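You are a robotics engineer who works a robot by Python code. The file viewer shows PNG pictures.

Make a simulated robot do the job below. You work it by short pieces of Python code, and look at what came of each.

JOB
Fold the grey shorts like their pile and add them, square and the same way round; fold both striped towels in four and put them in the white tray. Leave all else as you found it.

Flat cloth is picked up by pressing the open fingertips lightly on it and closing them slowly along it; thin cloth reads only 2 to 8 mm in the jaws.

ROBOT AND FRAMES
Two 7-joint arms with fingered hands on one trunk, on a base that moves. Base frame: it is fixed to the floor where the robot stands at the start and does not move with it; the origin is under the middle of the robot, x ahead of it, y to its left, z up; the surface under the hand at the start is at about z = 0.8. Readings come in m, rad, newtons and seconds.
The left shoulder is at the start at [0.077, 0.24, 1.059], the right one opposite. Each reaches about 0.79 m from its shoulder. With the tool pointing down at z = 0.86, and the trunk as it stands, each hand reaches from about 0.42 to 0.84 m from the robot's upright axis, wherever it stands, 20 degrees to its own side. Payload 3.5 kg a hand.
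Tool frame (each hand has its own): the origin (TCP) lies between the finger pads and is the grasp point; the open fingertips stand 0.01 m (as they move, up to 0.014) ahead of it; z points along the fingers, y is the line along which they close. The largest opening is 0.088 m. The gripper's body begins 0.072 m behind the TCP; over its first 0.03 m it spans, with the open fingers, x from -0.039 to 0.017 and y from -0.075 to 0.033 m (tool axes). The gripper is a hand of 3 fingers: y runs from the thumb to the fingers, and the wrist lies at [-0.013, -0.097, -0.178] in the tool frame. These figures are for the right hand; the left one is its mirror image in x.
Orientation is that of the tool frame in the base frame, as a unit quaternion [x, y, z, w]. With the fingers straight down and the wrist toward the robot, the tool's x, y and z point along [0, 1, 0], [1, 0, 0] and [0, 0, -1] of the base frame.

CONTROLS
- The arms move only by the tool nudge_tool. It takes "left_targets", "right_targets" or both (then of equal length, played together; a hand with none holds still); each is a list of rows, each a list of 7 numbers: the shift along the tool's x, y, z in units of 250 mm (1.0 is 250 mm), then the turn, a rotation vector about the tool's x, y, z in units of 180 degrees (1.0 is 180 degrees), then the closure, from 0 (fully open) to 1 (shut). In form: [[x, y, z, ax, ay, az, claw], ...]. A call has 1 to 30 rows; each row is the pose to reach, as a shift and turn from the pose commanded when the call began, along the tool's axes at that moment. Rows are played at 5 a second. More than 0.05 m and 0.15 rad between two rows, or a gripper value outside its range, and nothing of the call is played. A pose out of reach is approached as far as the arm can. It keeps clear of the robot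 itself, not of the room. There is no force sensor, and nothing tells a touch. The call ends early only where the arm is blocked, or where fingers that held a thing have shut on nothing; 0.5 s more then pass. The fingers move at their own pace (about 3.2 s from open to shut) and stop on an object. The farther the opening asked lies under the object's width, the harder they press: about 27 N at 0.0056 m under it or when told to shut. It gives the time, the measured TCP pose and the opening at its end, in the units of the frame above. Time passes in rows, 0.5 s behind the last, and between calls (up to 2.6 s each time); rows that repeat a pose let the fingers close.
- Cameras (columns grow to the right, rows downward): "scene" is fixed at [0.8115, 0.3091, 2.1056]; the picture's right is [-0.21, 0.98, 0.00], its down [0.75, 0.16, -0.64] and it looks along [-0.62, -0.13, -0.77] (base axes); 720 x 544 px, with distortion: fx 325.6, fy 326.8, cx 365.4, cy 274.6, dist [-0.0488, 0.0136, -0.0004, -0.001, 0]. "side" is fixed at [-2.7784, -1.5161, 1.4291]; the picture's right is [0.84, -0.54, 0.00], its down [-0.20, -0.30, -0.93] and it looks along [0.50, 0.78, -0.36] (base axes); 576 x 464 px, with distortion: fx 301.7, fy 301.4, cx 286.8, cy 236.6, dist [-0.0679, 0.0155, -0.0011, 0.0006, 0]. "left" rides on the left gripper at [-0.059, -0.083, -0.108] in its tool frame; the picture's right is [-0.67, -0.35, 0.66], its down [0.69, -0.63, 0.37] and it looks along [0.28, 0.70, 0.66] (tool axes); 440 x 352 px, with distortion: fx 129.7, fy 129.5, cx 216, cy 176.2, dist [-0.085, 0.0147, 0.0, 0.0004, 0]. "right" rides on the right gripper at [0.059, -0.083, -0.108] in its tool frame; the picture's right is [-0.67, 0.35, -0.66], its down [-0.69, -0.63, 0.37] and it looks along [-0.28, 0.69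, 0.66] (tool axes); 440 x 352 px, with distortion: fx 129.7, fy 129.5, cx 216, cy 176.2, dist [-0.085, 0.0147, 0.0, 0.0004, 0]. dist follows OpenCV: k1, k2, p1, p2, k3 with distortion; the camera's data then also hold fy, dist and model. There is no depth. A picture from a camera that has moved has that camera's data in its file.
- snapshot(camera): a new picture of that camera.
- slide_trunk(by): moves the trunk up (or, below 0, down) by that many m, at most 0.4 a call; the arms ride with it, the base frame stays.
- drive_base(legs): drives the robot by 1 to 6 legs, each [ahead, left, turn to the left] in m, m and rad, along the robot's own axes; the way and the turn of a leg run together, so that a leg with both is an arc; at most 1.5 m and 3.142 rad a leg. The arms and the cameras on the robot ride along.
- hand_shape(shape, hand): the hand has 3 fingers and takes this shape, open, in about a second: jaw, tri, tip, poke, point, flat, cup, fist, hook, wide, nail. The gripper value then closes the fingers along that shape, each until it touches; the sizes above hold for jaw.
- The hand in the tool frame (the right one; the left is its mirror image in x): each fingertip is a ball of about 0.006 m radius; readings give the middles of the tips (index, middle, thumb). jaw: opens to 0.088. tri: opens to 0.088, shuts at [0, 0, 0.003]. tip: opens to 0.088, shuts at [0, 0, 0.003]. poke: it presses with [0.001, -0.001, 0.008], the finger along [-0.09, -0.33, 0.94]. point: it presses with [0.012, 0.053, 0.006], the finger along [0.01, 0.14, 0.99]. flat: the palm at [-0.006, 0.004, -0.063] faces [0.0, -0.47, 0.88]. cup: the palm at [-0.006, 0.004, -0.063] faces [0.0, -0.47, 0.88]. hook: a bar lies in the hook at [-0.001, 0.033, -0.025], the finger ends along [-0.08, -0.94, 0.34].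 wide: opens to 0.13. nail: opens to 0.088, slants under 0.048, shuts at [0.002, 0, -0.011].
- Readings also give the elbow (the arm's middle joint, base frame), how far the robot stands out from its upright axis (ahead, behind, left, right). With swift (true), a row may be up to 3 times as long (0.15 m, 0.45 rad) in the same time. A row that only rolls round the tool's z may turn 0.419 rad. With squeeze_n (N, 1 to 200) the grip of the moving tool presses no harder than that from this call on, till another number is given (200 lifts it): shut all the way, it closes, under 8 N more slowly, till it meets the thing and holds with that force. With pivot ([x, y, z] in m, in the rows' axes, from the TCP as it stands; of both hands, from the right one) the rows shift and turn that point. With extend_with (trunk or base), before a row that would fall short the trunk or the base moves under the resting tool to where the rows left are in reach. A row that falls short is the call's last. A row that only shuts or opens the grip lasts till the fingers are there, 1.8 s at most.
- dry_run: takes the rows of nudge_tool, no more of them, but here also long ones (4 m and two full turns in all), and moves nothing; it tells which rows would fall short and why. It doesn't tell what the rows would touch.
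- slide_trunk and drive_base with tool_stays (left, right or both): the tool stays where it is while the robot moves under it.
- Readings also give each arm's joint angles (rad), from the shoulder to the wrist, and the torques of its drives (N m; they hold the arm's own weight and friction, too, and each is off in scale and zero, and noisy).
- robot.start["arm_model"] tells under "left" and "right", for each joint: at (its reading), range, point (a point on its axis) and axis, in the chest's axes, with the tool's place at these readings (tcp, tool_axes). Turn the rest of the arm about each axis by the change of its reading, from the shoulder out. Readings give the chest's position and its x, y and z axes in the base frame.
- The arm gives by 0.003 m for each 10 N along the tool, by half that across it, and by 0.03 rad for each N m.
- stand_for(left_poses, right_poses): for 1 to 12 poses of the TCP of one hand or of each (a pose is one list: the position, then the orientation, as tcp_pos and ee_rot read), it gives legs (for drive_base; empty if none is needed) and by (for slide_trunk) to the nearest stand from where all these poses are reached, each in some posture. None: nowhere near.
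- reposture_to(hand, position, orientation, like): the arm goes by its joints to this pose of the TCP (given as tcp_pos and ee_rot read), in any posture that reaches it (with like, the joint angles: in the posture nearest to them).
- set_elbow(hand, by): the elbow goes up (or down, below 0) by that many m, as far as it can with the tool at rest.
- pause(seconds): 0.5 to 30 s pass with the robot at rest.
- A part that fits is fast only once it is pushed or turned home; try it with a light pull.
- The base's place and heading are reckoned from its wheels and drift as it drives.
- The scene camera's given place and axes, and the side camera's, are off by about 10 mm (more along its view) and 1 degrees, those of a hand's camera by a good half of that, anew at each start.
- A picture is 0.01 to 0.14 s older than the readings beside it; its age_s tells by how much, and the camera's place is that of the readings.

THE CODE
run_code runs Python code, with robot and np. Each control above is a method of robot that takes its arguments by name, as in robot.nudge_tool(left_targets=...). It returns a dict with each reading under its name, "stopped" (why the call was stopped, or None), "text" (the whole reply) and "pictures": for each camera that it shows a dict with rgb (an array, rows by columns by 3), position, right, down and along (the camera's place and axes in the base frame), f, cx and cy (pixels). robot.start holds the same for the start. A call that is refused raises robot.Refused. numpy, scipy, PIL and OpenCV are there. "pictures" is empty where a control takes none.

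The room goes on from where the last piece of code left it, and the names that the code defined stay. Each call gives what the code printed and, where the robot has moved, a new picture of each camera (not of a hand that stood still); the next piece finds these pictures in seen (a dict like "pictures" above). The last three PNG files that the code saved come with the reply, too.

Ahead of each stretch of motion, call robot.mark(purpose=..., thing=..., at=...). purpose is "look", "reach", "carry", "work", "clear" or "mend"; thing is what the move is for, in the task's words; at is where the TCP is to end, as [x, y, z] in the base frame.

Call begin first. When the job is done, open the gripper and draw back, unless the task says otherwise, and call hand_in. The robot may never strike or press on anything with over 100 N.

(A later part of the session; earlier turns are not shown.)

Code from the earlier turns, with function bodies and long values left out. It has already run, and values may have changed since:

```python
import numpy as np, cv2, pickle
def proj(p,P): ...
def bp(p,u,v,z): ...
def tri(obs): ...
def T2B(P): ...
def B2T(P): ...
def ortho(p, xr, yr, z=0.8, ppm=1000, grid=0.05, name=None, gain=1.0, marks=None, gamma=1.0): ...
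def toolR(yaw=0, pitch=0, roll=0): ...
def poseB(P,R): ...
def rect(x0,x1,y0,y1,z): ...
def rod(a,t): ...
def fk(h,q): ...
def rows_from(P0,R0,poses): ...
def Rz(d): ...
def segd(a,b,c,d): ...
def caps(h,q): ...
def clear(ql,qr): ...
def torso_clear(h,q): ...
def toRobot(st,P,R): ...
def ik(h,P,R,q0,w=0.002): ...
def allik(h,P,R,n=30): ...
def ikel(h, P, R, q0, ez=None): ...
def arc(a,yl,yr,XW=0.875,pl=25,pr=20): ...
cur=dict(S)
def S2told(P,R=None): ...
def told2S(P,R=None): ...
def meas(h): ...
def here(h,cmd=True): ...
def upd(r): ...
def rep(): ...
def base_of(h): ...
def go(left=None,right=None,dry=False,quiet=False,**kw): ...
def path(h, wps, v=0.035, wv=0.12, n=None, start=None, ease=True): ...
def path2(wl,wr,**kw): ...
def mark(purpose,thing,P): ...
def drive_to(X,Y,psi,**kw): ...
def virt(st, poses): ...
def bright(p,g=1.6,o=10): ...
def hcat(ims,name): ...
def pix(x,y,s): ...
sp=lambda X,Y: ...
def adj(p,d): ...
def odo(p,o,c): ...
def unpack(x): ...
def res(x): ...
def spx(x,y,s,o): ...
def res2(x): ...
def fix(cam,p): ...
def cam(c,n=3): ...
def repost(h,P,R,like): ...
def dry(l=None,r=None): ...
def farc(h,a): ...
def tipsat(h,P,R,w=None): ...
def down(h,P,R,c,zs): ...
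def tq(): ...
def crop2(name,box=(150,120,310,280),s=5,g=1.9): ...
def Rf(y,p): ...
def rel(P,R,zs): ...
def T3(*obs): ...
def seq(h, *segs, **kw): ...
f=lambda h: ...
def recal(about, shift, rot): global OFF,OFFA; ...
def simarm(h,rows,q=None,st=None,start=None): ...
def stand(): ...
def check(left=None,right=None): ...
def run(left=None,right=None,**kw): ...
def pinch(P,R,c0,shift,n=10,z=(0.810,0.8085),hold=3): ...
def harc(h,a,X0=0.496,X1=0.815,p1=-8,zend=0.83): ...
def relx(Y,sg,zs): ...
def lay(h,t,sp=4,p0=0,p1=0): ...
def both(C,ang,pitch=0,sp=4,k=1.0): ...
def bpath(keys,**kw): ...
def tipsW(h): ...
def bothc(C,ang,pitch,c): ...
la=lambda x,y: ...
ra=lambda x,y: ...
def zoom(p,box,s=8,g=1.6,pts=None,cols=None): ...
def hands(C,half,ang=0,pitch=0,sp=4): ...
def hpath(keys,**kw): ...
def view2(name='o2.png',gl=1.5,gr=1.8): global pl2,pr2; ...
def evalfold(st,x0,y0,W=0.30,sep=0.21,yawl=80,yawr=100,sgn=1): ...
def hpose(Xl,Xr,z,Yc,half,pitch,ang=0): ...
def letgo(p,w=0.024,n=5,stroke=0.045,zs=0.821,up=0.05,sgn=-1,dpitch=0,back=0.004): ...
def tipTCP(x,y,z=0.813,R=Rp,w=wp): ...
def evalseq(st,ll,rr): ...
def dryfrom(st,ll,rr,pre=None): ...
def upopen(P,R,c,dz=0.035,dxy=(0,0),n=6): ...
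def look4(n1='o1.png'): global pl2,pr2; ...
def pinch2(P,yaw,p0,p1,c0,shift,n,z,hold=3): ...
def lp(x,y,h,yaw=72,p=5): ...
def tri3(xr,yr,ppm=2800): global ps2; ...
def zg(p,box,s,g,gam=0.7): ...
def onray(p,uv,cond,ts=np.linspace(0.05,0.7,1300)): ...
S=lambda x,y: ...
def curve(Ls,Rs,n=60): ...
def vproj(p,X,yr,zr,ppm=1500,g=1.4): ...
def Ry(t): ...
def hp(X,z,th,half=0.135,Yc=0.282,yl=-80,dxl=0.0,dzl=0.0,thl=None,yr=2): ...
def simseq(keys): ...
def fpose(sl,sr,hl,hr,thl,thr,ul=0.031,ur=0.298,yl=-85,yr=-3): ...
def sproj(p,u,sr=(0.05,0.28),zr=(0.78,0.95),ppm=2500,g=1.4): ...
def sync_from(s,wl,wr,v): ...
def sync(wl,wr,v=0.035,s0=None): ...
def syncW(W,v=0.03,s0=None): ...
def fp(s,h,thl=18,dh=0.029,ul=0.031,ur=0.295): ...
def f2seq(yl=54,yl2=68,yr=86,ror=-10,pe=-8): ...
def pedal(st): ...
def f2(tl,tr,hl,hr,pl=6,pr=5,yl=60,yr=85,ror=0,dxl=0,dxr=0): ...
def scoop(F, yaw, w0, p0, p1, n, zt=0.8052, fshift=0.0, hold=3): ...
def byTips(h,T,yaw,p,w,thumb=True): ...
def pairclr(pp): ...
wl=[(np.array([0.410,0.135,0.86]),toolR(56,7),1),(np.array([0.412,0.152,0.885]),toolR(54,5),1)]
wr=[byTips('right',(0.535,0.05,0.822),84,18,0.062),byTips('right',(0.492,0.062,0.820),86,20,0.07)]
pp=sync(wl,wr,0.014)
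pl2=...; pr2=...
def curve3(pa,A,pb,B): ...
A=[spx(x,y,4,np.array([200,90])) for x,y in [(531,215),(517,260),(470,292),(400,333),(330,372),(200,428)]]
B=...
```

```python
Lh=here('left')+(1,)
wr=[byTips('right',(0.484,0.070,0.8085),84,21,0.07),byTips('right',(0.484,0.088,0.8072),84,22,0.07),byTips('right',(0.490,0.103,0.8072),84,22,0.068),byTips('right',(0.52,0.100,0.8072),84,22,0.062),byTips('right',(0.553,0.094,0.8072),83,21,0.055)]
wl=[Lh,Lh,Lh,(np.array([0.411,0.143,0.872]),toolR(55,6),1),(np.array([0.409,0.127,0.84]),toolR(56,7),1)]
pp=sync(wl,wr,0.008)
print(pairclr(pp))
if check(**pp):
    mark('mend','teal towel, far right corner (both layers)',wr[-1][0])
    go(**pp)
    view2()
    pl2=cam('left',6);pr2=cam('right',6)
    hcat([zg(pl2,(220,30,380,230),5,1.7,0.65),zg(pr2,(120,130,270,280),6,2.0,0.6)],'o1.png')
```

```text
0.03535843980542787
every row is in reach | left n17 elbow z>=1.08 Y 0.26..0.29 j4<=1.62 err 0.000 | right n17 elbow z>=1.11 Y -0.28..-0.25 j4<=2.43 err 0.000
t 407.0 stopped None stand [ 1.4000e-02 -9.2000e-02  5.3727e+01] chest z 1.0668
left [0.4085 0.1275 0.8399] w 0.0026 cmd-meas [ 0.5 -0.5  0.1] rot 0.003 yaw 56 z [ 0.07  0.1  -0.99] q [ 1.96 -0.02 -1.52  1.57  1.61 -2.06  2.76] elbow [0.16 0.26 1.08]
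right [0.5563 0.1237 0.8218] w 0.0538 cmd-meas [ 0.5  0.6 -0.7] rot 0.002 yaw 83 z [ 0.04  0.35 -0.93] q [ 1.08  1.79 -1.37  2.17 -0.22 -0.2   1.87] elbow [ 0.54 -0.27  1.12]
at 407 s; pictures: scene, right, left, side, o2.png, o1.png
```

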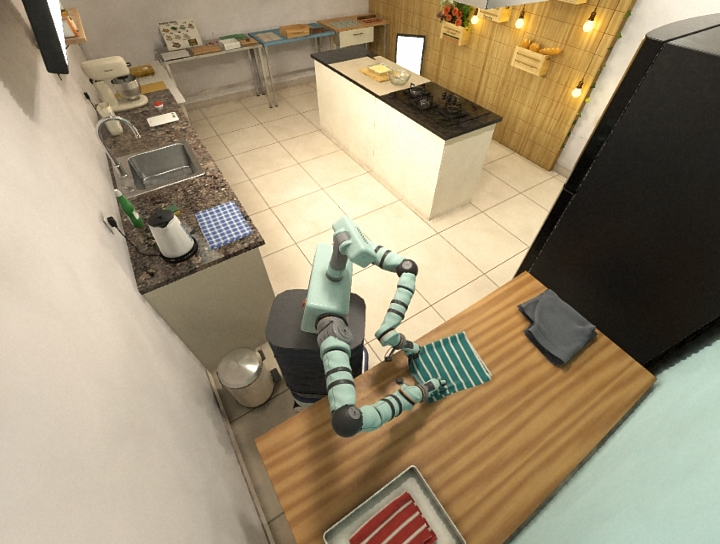

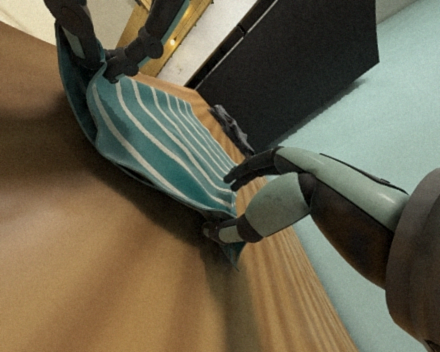

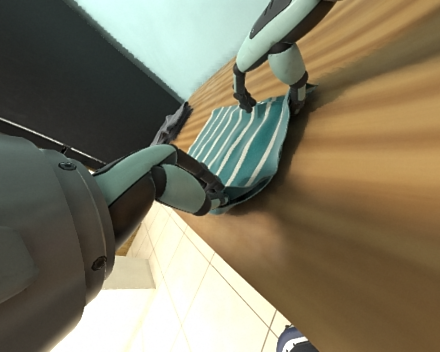

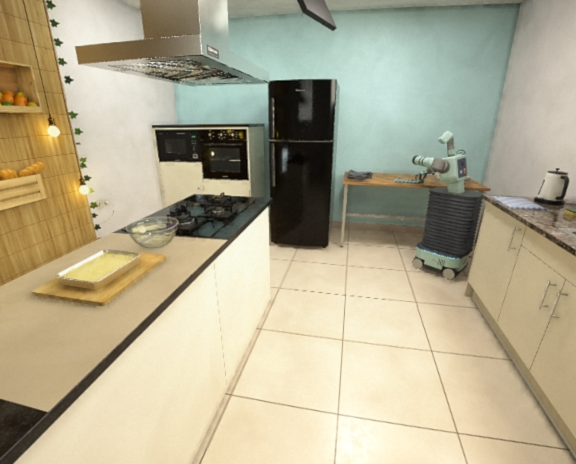

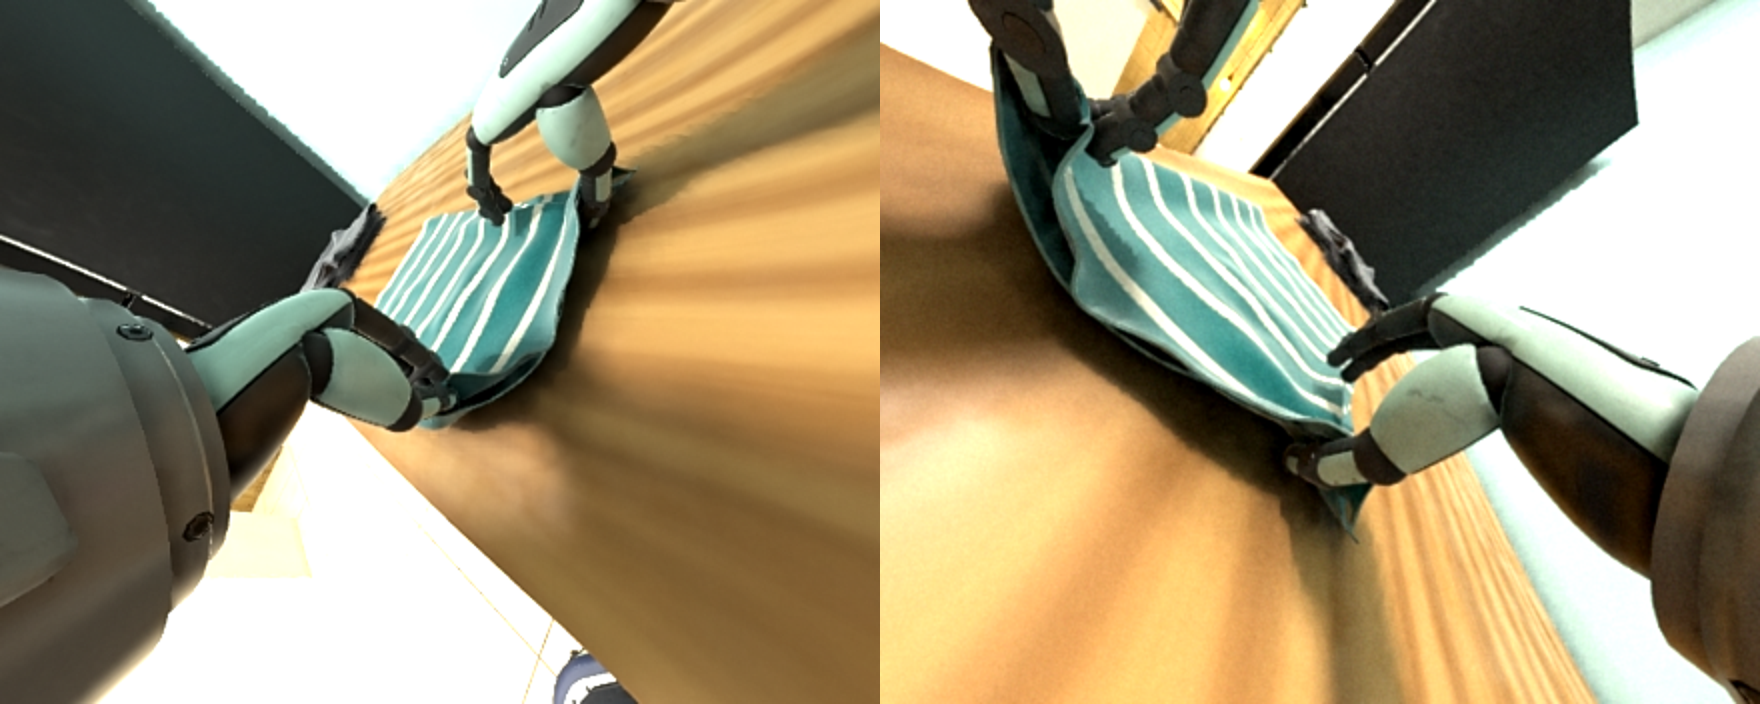

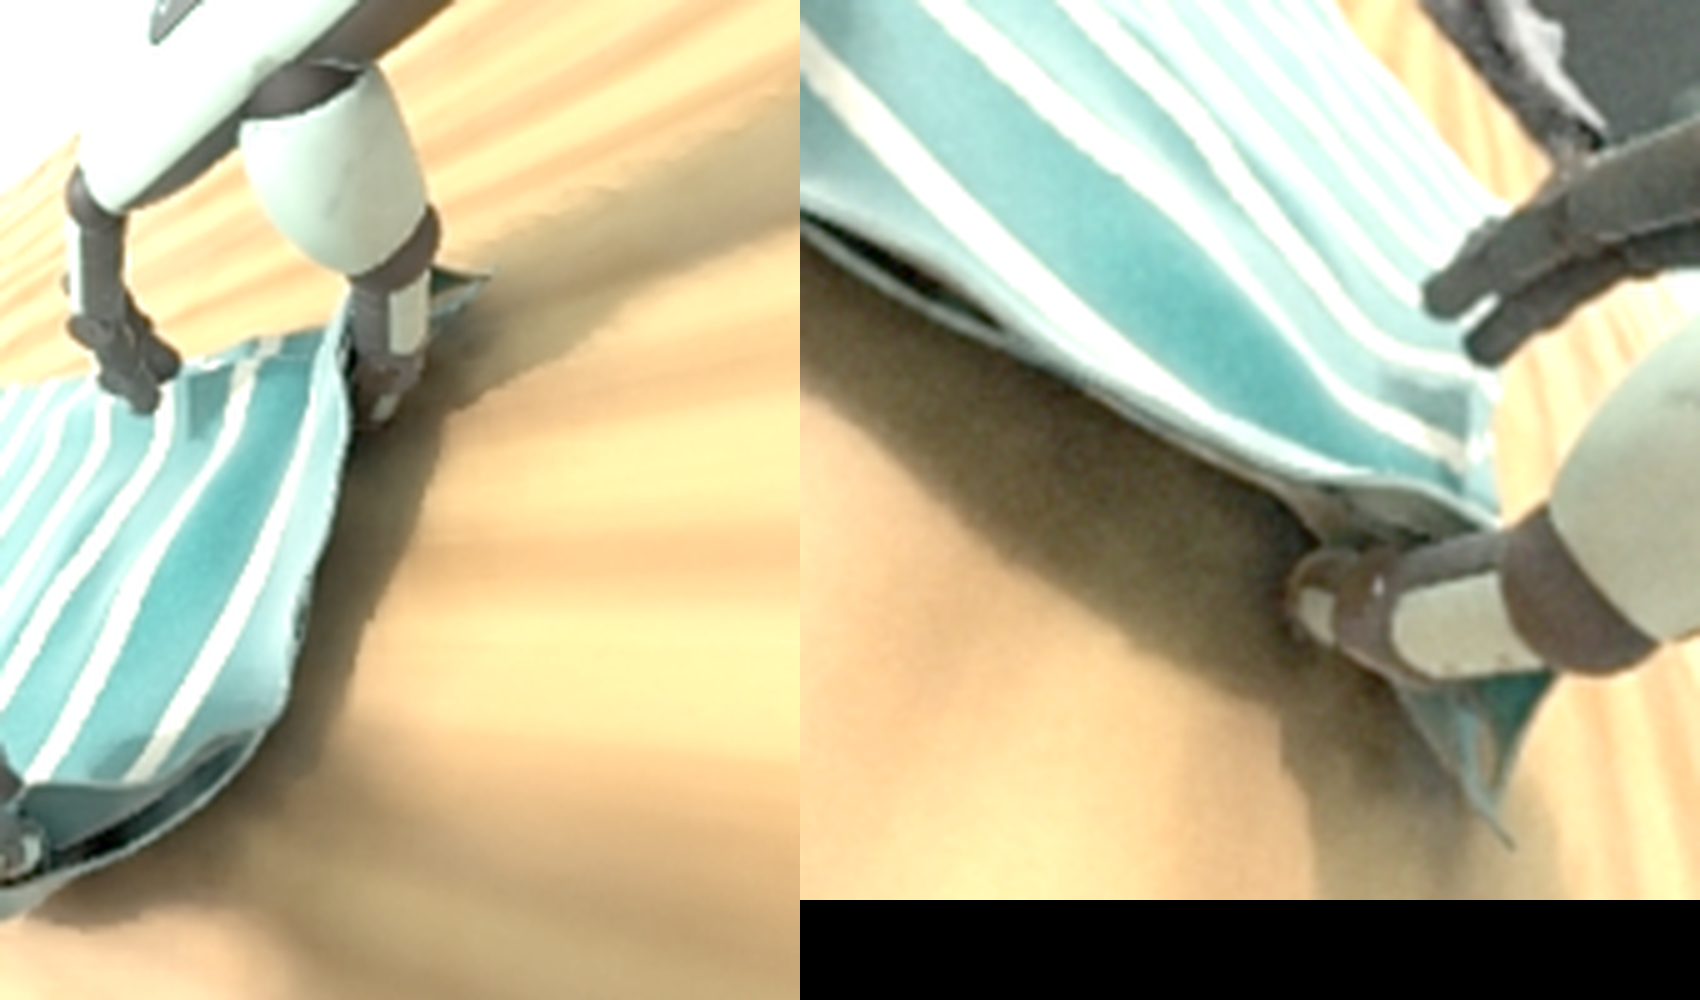

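```python
wr=[byTips('right',(0.558,0.096,0.8068),83,15,0.042),byTips('right',(0.5605,0.098,0.8062),83,9,0.028)]
rr=path('right',wr,n=6)
rr+=scoop((0.5654,0.1372),83,0.028,9,7,8,zt=0.806,fshift=-0.009)[1:]
print(np.round([p[0] for p in rr],4))
if check(None,rr):
    mark('mend','teal towel, far right corner (both layers)',rr[-1][0])
    go(right=rr)
    print(cur['right_fingertips'])
    view2()
    hcat([zg(pl2,(240,50,340,160),8,1.7,0.65),zg(pr2,(160,160,260,260),8,2.0,0.6)],'o1.png')
```

```text
[[0.5578 0.1238 0.8199]
 [0.5596 0.1228 0.8179]
 [0.5611 0.1214 0.8157]
 [0.5621 0.1198 0.8137]
 [0.5627 0.1182 0.8121]
 [0.5629 0.1173 0.8113]
 [0.563  0.1177 0.8108]
 [0.5631 0.1183 0.8104]
 [0.5632 0.1189 0.8101]
 [0.5632 0.1195 0.8098]
 [0.5633 0.1202 0.8095]
 [0.5634 0.1208 0.8092]
 [0.5635 0.1214 0.809 ]
 [0.5635 0.122  0.8087]
 [0.5635 0.122  0.8087]
 [0.5635 0.122  0.8087]
 [0.5635 0.122  0.8087]]
every row is in reach | right n17 elbow z>=1.12 Y -0.27..-0.22 j4<=2.18 err 0.000
t 410.7 stopped None stand [ 1.4000e-02 -9.2000e-02  5.3727e+01] chest z 1.0668
left [0.4085 0.1273 0.84  ] w 0.0026 cmd-meas [ 0.5 -0.3 -0. ] rot 0.003 yaw 56 z [ 0.07  0.1  -0.99] q [ 1.96 -0.02 -1.52  1.57  1.61 -2.06  2.76] elbow [0.16 0.26 1.08]
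right [0.5631 0.1222 0.8106] w 0.0058 cmd-meas [ 0.4 -0.2 -1.9] rot 0.005 yaw 83 z [ 0.02  0.12 -0.99] q [ 1.99  1.67 -2.28  2.09  0.8  -0.22  1.  ] elbow [ 0.54 -0.22  1.16]
[[0.0062, 0.0072, 0.0016], [-0.0088, 0.0092, 0.0031], [-0.0016, -0.0026, -0.0002]]
at 411 s; pictures: scene, right, side, o2.png, o1.png
```

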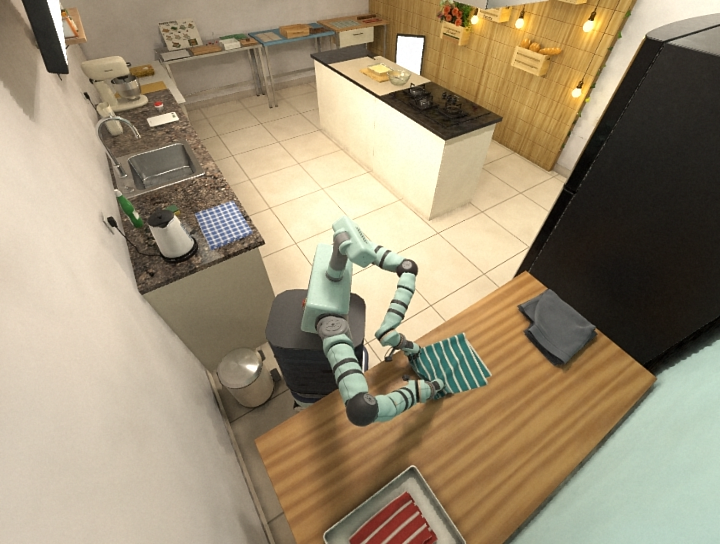

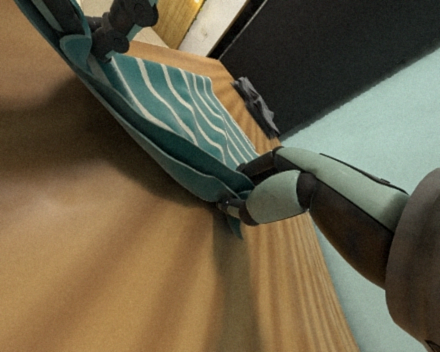

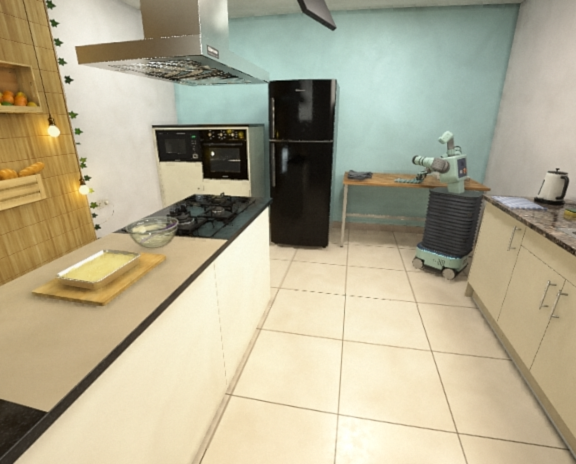

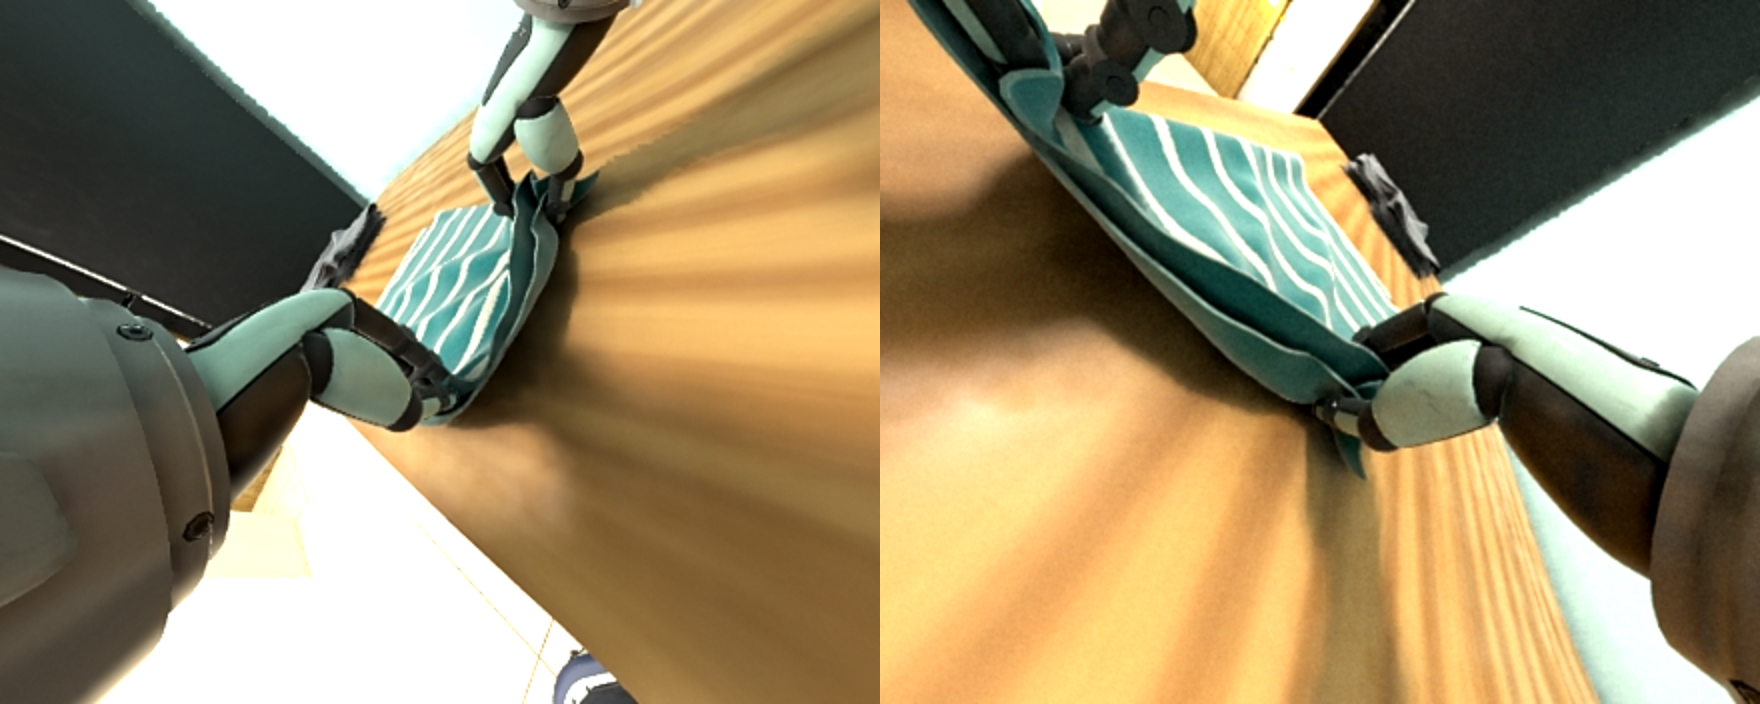

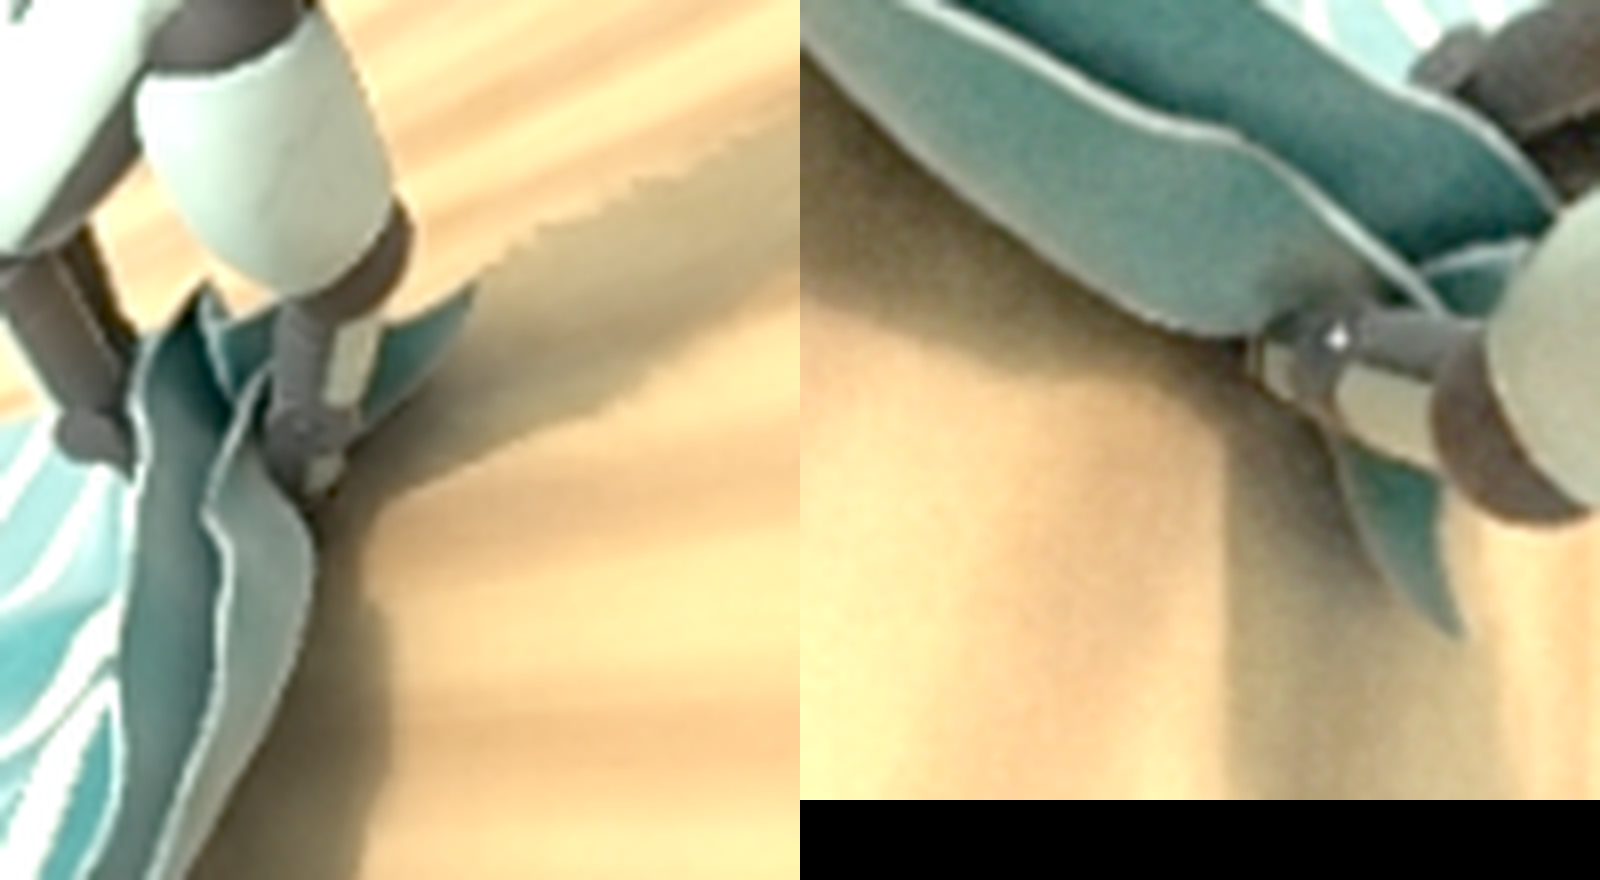

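```python
ps2=cam('scene',8)
ortho(bright(ps2,1.3),(0.35,0.70),(0.05,0.47),z=0.806,ppm=2400,grid=0.02,name='o1.png')
```

```text
at 411 s; pictures: o1.png
```

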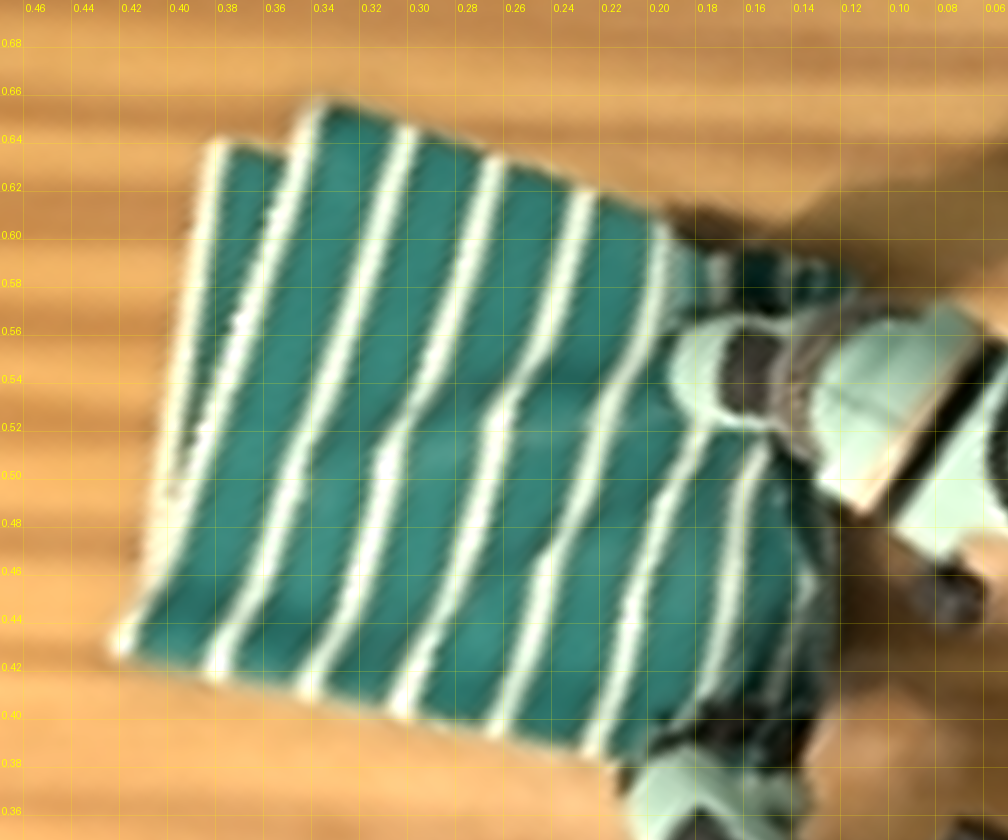

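```python
pl2=cam('left',8);pr2=cam('right',8)
ol_,or_=np.array([240,50]),np.array([160,160])
print('top hem')
curve3(pl2,[spx(x,y,8,ol_) for x,y in [(200,292),(140,365),(133,450),(125,600),(120,750)]],pr2,[spx(x-800,y,8,or_) for x,y in [(1600,260),(1555,205),(1480,125),(1400,90),(1270,0),(1100,-110),(900,-230)]])
print('bottom hem')
curve3(pl2,[spx(x,y,8,ol_) for x,y in [(265,375),(235,430),(207,510),(225,570),(210,700)]],pr2,[spx(x-800,y,8,or_) for x,y in [(1500,370),(1440,305),(1330,210),(1240,140),(1150,120),(1030,50),(900,0),(700,-120)]])
print('corner',T3((pl2,spx(477,285,8,ol_)),(pr2,spx(1465-800,640,8,or_))))
print(np.round(tipsat('right',*here('right',False)),4))
hcat([ortho(bright(p,g),(0.36,0.68),(0.08,0.45),z=0.808,ppm=2300,grid=0.02) for p,g in((pl2,1.4),(pr2,1.7))],'o1.png')
```

```text
top hem
[0.5576 0.1168 0.8547] 0.03
[0.5636 0.1374 0.8438] 0.03
[0.5394 0.1296 0.844 ] 0.03
[0.5009 0.1145 0.8468] 0.05
[0.4811 0.1137 0.8372] 6.53
bottom hem
[0.555  0.113  0.8382] 0.05
[0.5533 0.1215 0.8313] 0.02
[0.5356 0.1215 0.8306] 0.02
[0.5169 0.1104 0.8335] 0.06
[0.4965 0.1093 0.8275] 0.08
corner (array([0.5973, 0.0965, 0.8127]), [array([0.1, 0. ]), array([ 0.1, -0.2])])
[[0.5579 0.1303 0.8099]
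 [0.5731 0.1305 0.8087]
 [0.5644 0.1194 0.8105]]
at 411 s; pictures: o1.png
```

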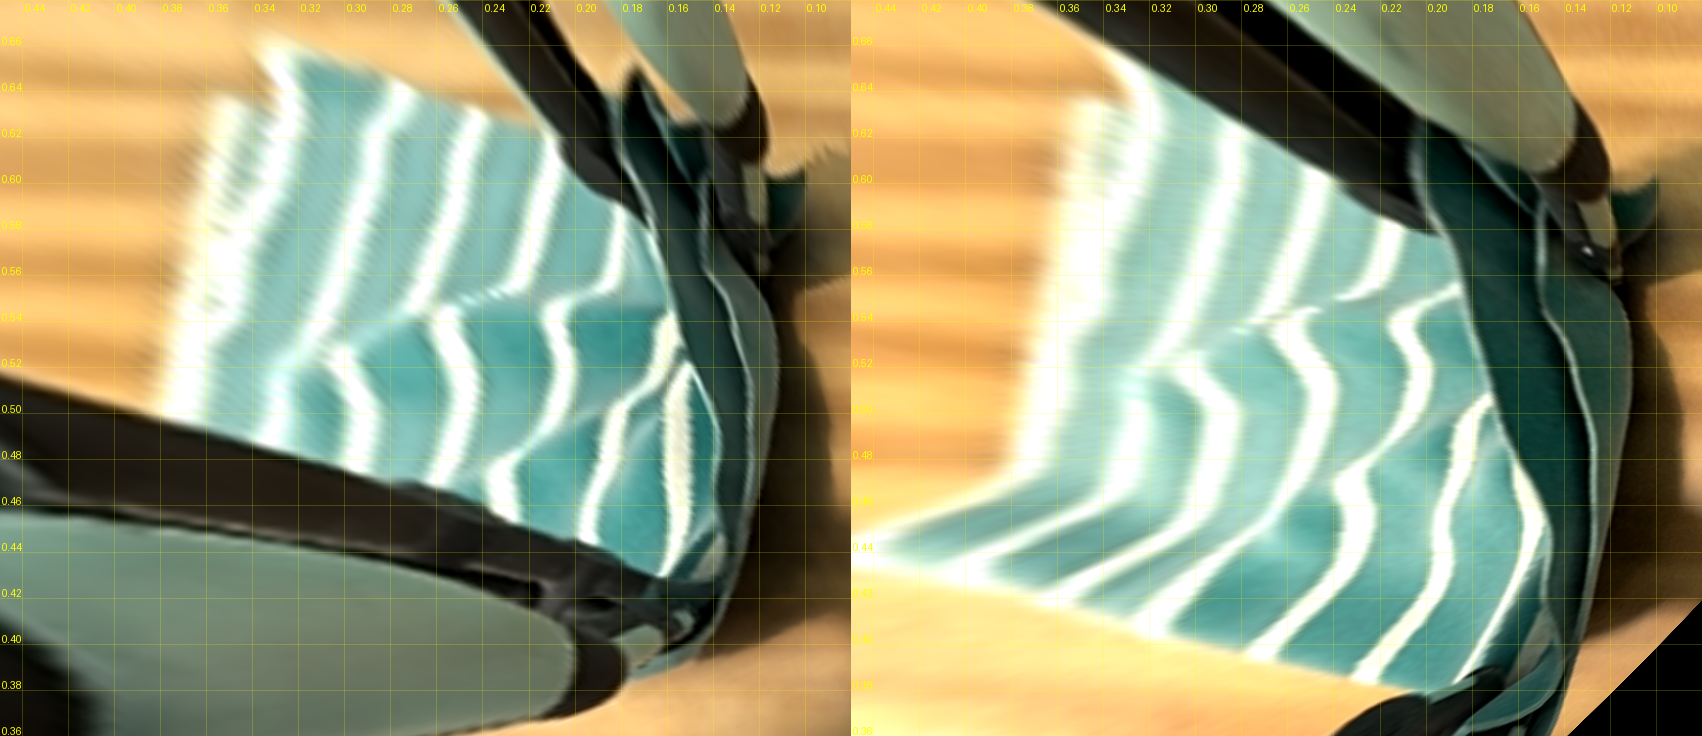

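```python
E=np.array([0.425,0.415,0.805]);A2=82
def g2(tl,hl,tr=None,hr=None,pl=8,pr=8,yl=60,yr=84,nl=0.022,nr=0.178,ror=0):
    d=np.array([np.cos(np.deg2rad(A2)),np.sin(np.deg2rad(A2)),0]);n=np.array([d[1],-d[0],0])
    tr=tl if tr is None else tr;hr=hl-0.010 if hr is None else hr
    return (E+d*tl+n*nl+[0,0,hl],toolR(yl,pl),1),(E+d*tr+n*nr+[0,0,hr],toolR(yr,pr,ror),1)
Wup=[g2(-0.265,0.055,-0.258,0.04,7,7,57,83),g2(-0.17,0.145,pl=8,pr=8),g2(-0.06,0.25,pl=14,pr=16),g2(0.02,0.325,pl=22,pr=26)]
Wlay=[g2(-0.003,0.282,pl=18,pr=22),g2(-0.075,0.235,pl=13,pr=15),g2(-0.15,0.175,pl=8,pr=8),g2(-0.205,0.13,pl=4,pr=4)]
pp=syncW(Wup,0.024);p2=syncW(Wlay,0.02,pp)
print(pairclr(p2),dry(p2['left'],p2['right']))
if check(**pp):
    mark('mend','teal towel (let the layers hang straight)',Wup[-1][1][0])
    go(**pp)
    view2();ps2=cam('scene',4)
    uv=proj(ps2,T2B(np.array([0.53,0.42,0.95])));u,v=uv.astype(int)
    zg(ps2,(u-60,v-55,u+60,v+55),8,1.4,0.75).save('o1.png')
```

```text
0.031093900009123987 every row is in reach
every row is in reach | left n21 elbow z>=1.08 Y 0.26..0.34 j4<=1.61 err 0.000 | right n21 elbow z>=1.16 Y -0.22..-0.03 j4<=2.10 err 0.000
t 415.8 stopped None stand [ 1.4000e-02 -8.9000e-02  5.3727e+01] chest z 1.0655
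left [0.4491 0.4325 1.1309] w 0.0026 cmd-meas [ 0.5 -0.8 -0.9] rot 0.003 yaw 60 z [ 0.18  0.33 -0.93] q [ 2.12  0.44 -1.15  1.12  1.37 -1.8   1.76] elbow [0.08 0.34 1.18]
right [0.6035 0.4109 1.1202] w 0.0054 cmd-meas [ 0.5 -0.9 -0.2] rot 0.003 yaw 84 z [ 0.05  0.44 -0.9 ] q [ 2.15  1.06 -1.7   1.09  2.31 -0.65  0.01] elbow [ 0.52 -0.03  1.2 ]
at 418 s; pictures: scene, right, left, side, o2.png, o1.png
```

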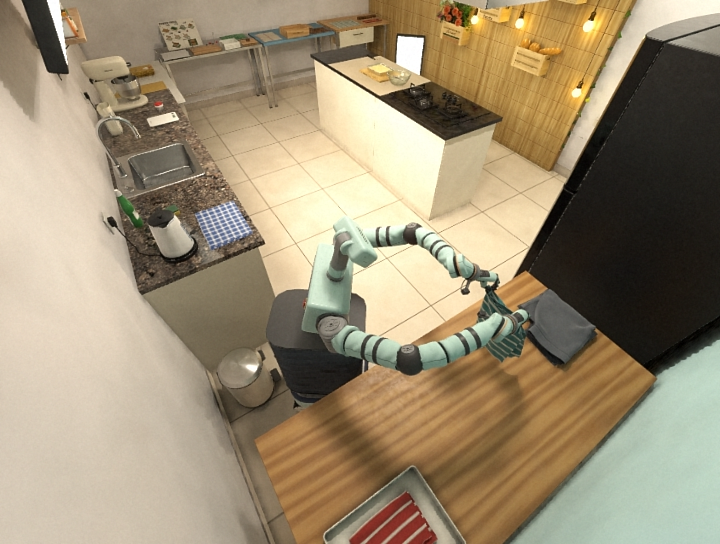

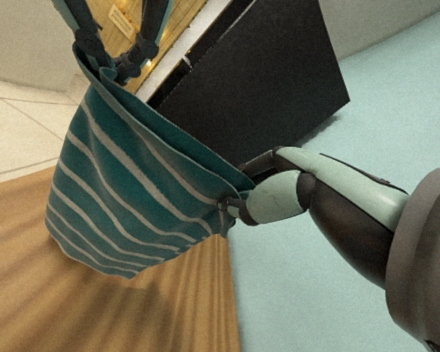

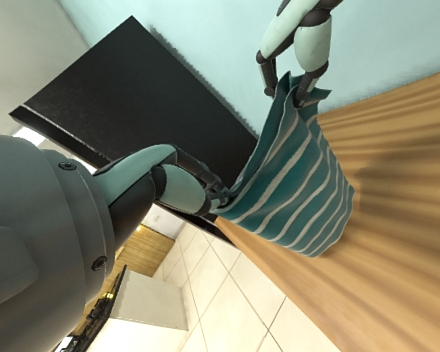

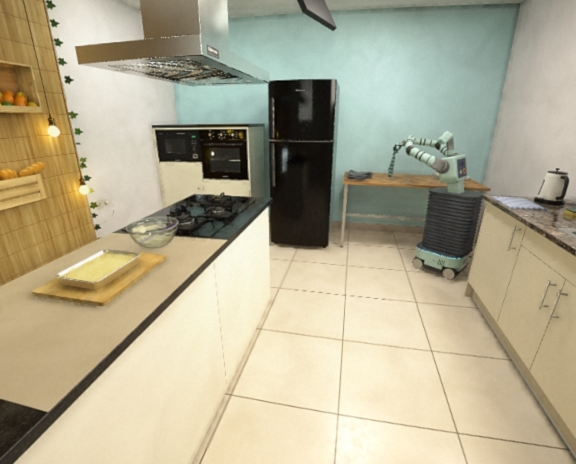

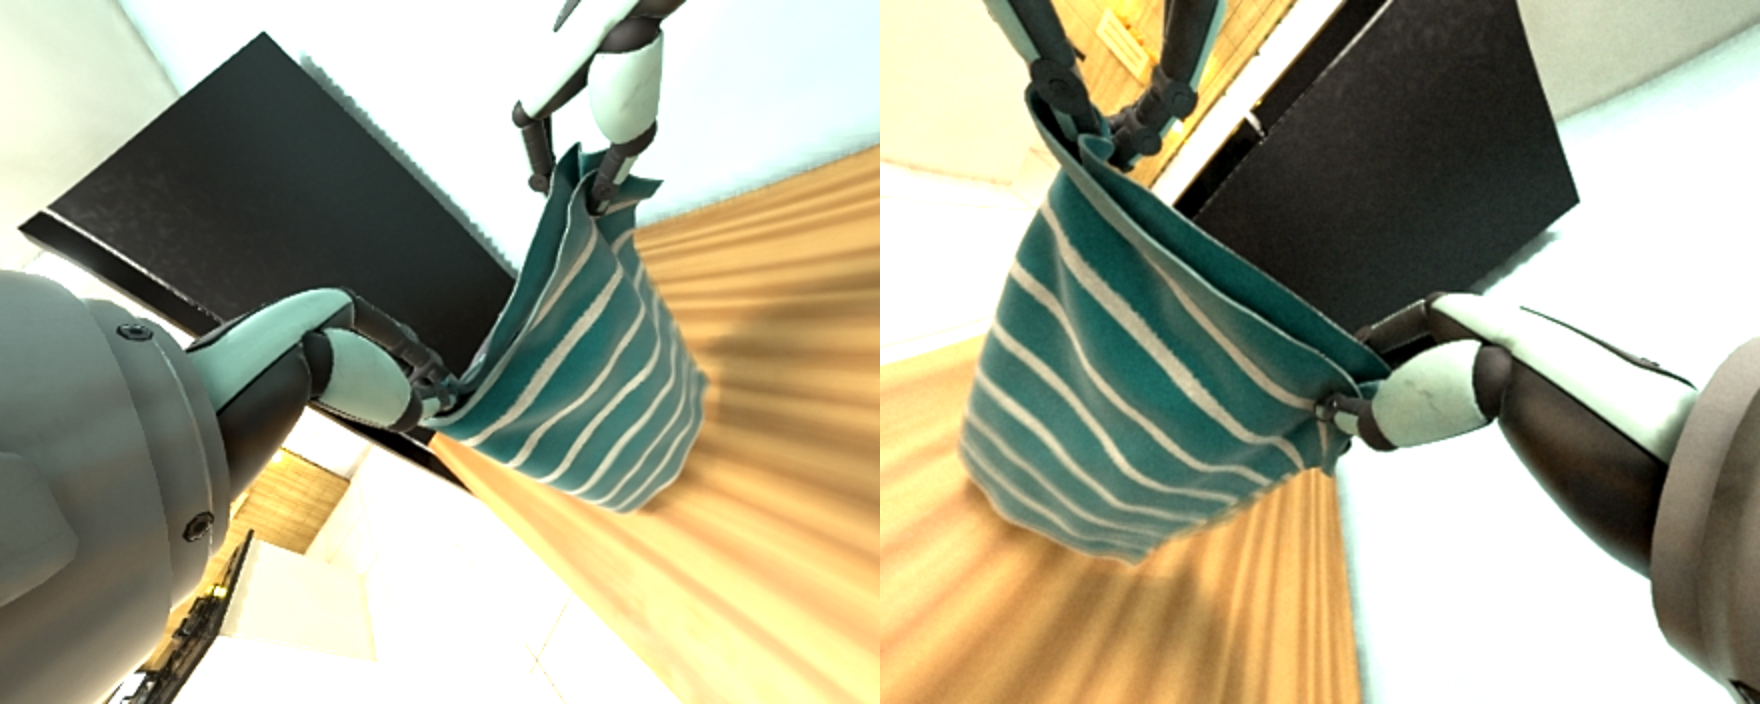

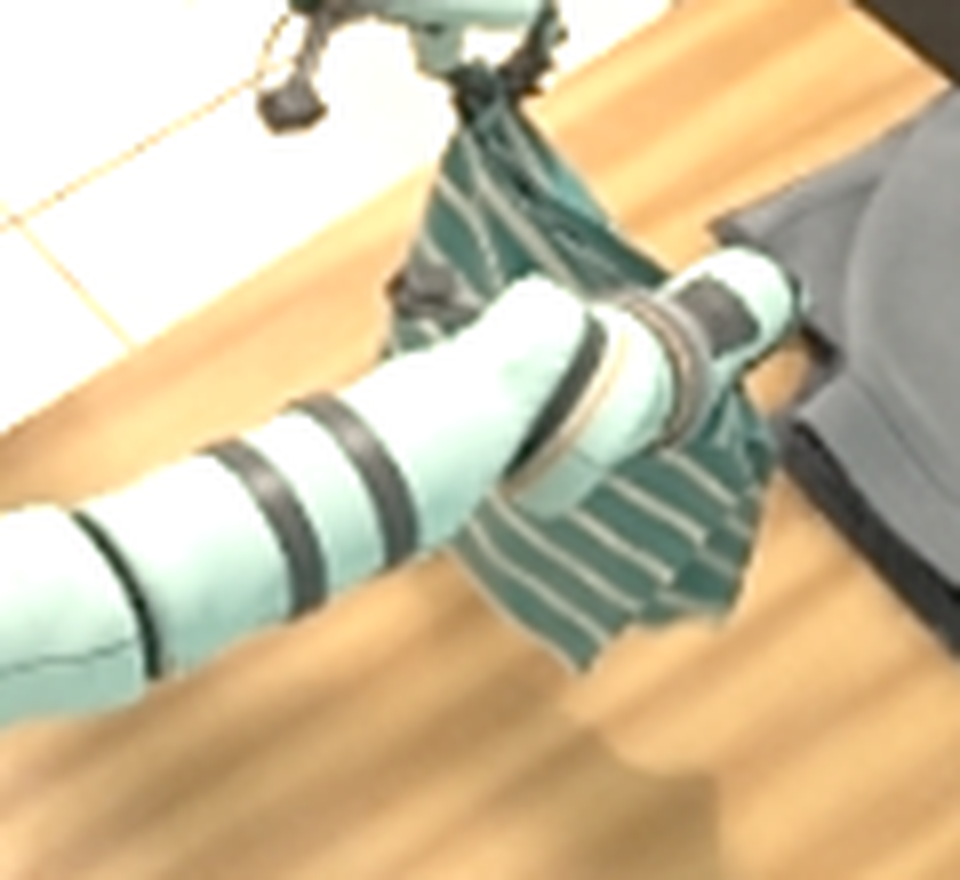

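```python
pp=syncW(Wlay,0.017)
if check(**pp):
    mark('work','teal towel (second fold)',Wlay[-1][1][0])
    go(**pp)
    view2();ps2=cam('scene',6)
    hcat([ortho(bright(p,g),(0.36,0.72),(0.12,0.50),z=0.806,ppm=1500,grid=0.02) for p,g in((pl2,1.5),(pr2,1.7),(ps2,1.3))],'o1.png')
```

```text
every row is in reach | left n21 elbow z>=1.13 Y 0.31..0.35 j4<=1.55 err 0.000 | right n21 elbow z>=1.18 Y -0.20..-0.03 j4<=1.95 err 0.000
t 422.6 stopped None stand [ 1.4000e-02 -9.1000e-02  5.3727e+01] chest z 1.0671
left [0.4178 0.2091 0.9351] w 0.0026 cmd-meas [ 0.5 -0.1 -0.1] rot 0.003 yaw 60 z [ 0.04  0.06 -1.  ] q [ 2.02  0.21 -1.34  1.54  1.76 -2.09  2.56] elbow [0.13 0.31 1.13]
right [0.5723 0.1876 0.9253] w 0.0053 cmd-meas [ 0.5 -0.4 -0.3] rot 0.004 yaw 84 z [ 0.01  0.07 -1.  ] q [ 2.16  1.61 -2.05  1.95  1.86 -0.61  0.35] elbow [ 0.54 -0.2   1.19]
at 423 s; pictures: scene, right, left, side, o2.png, o1.png
```

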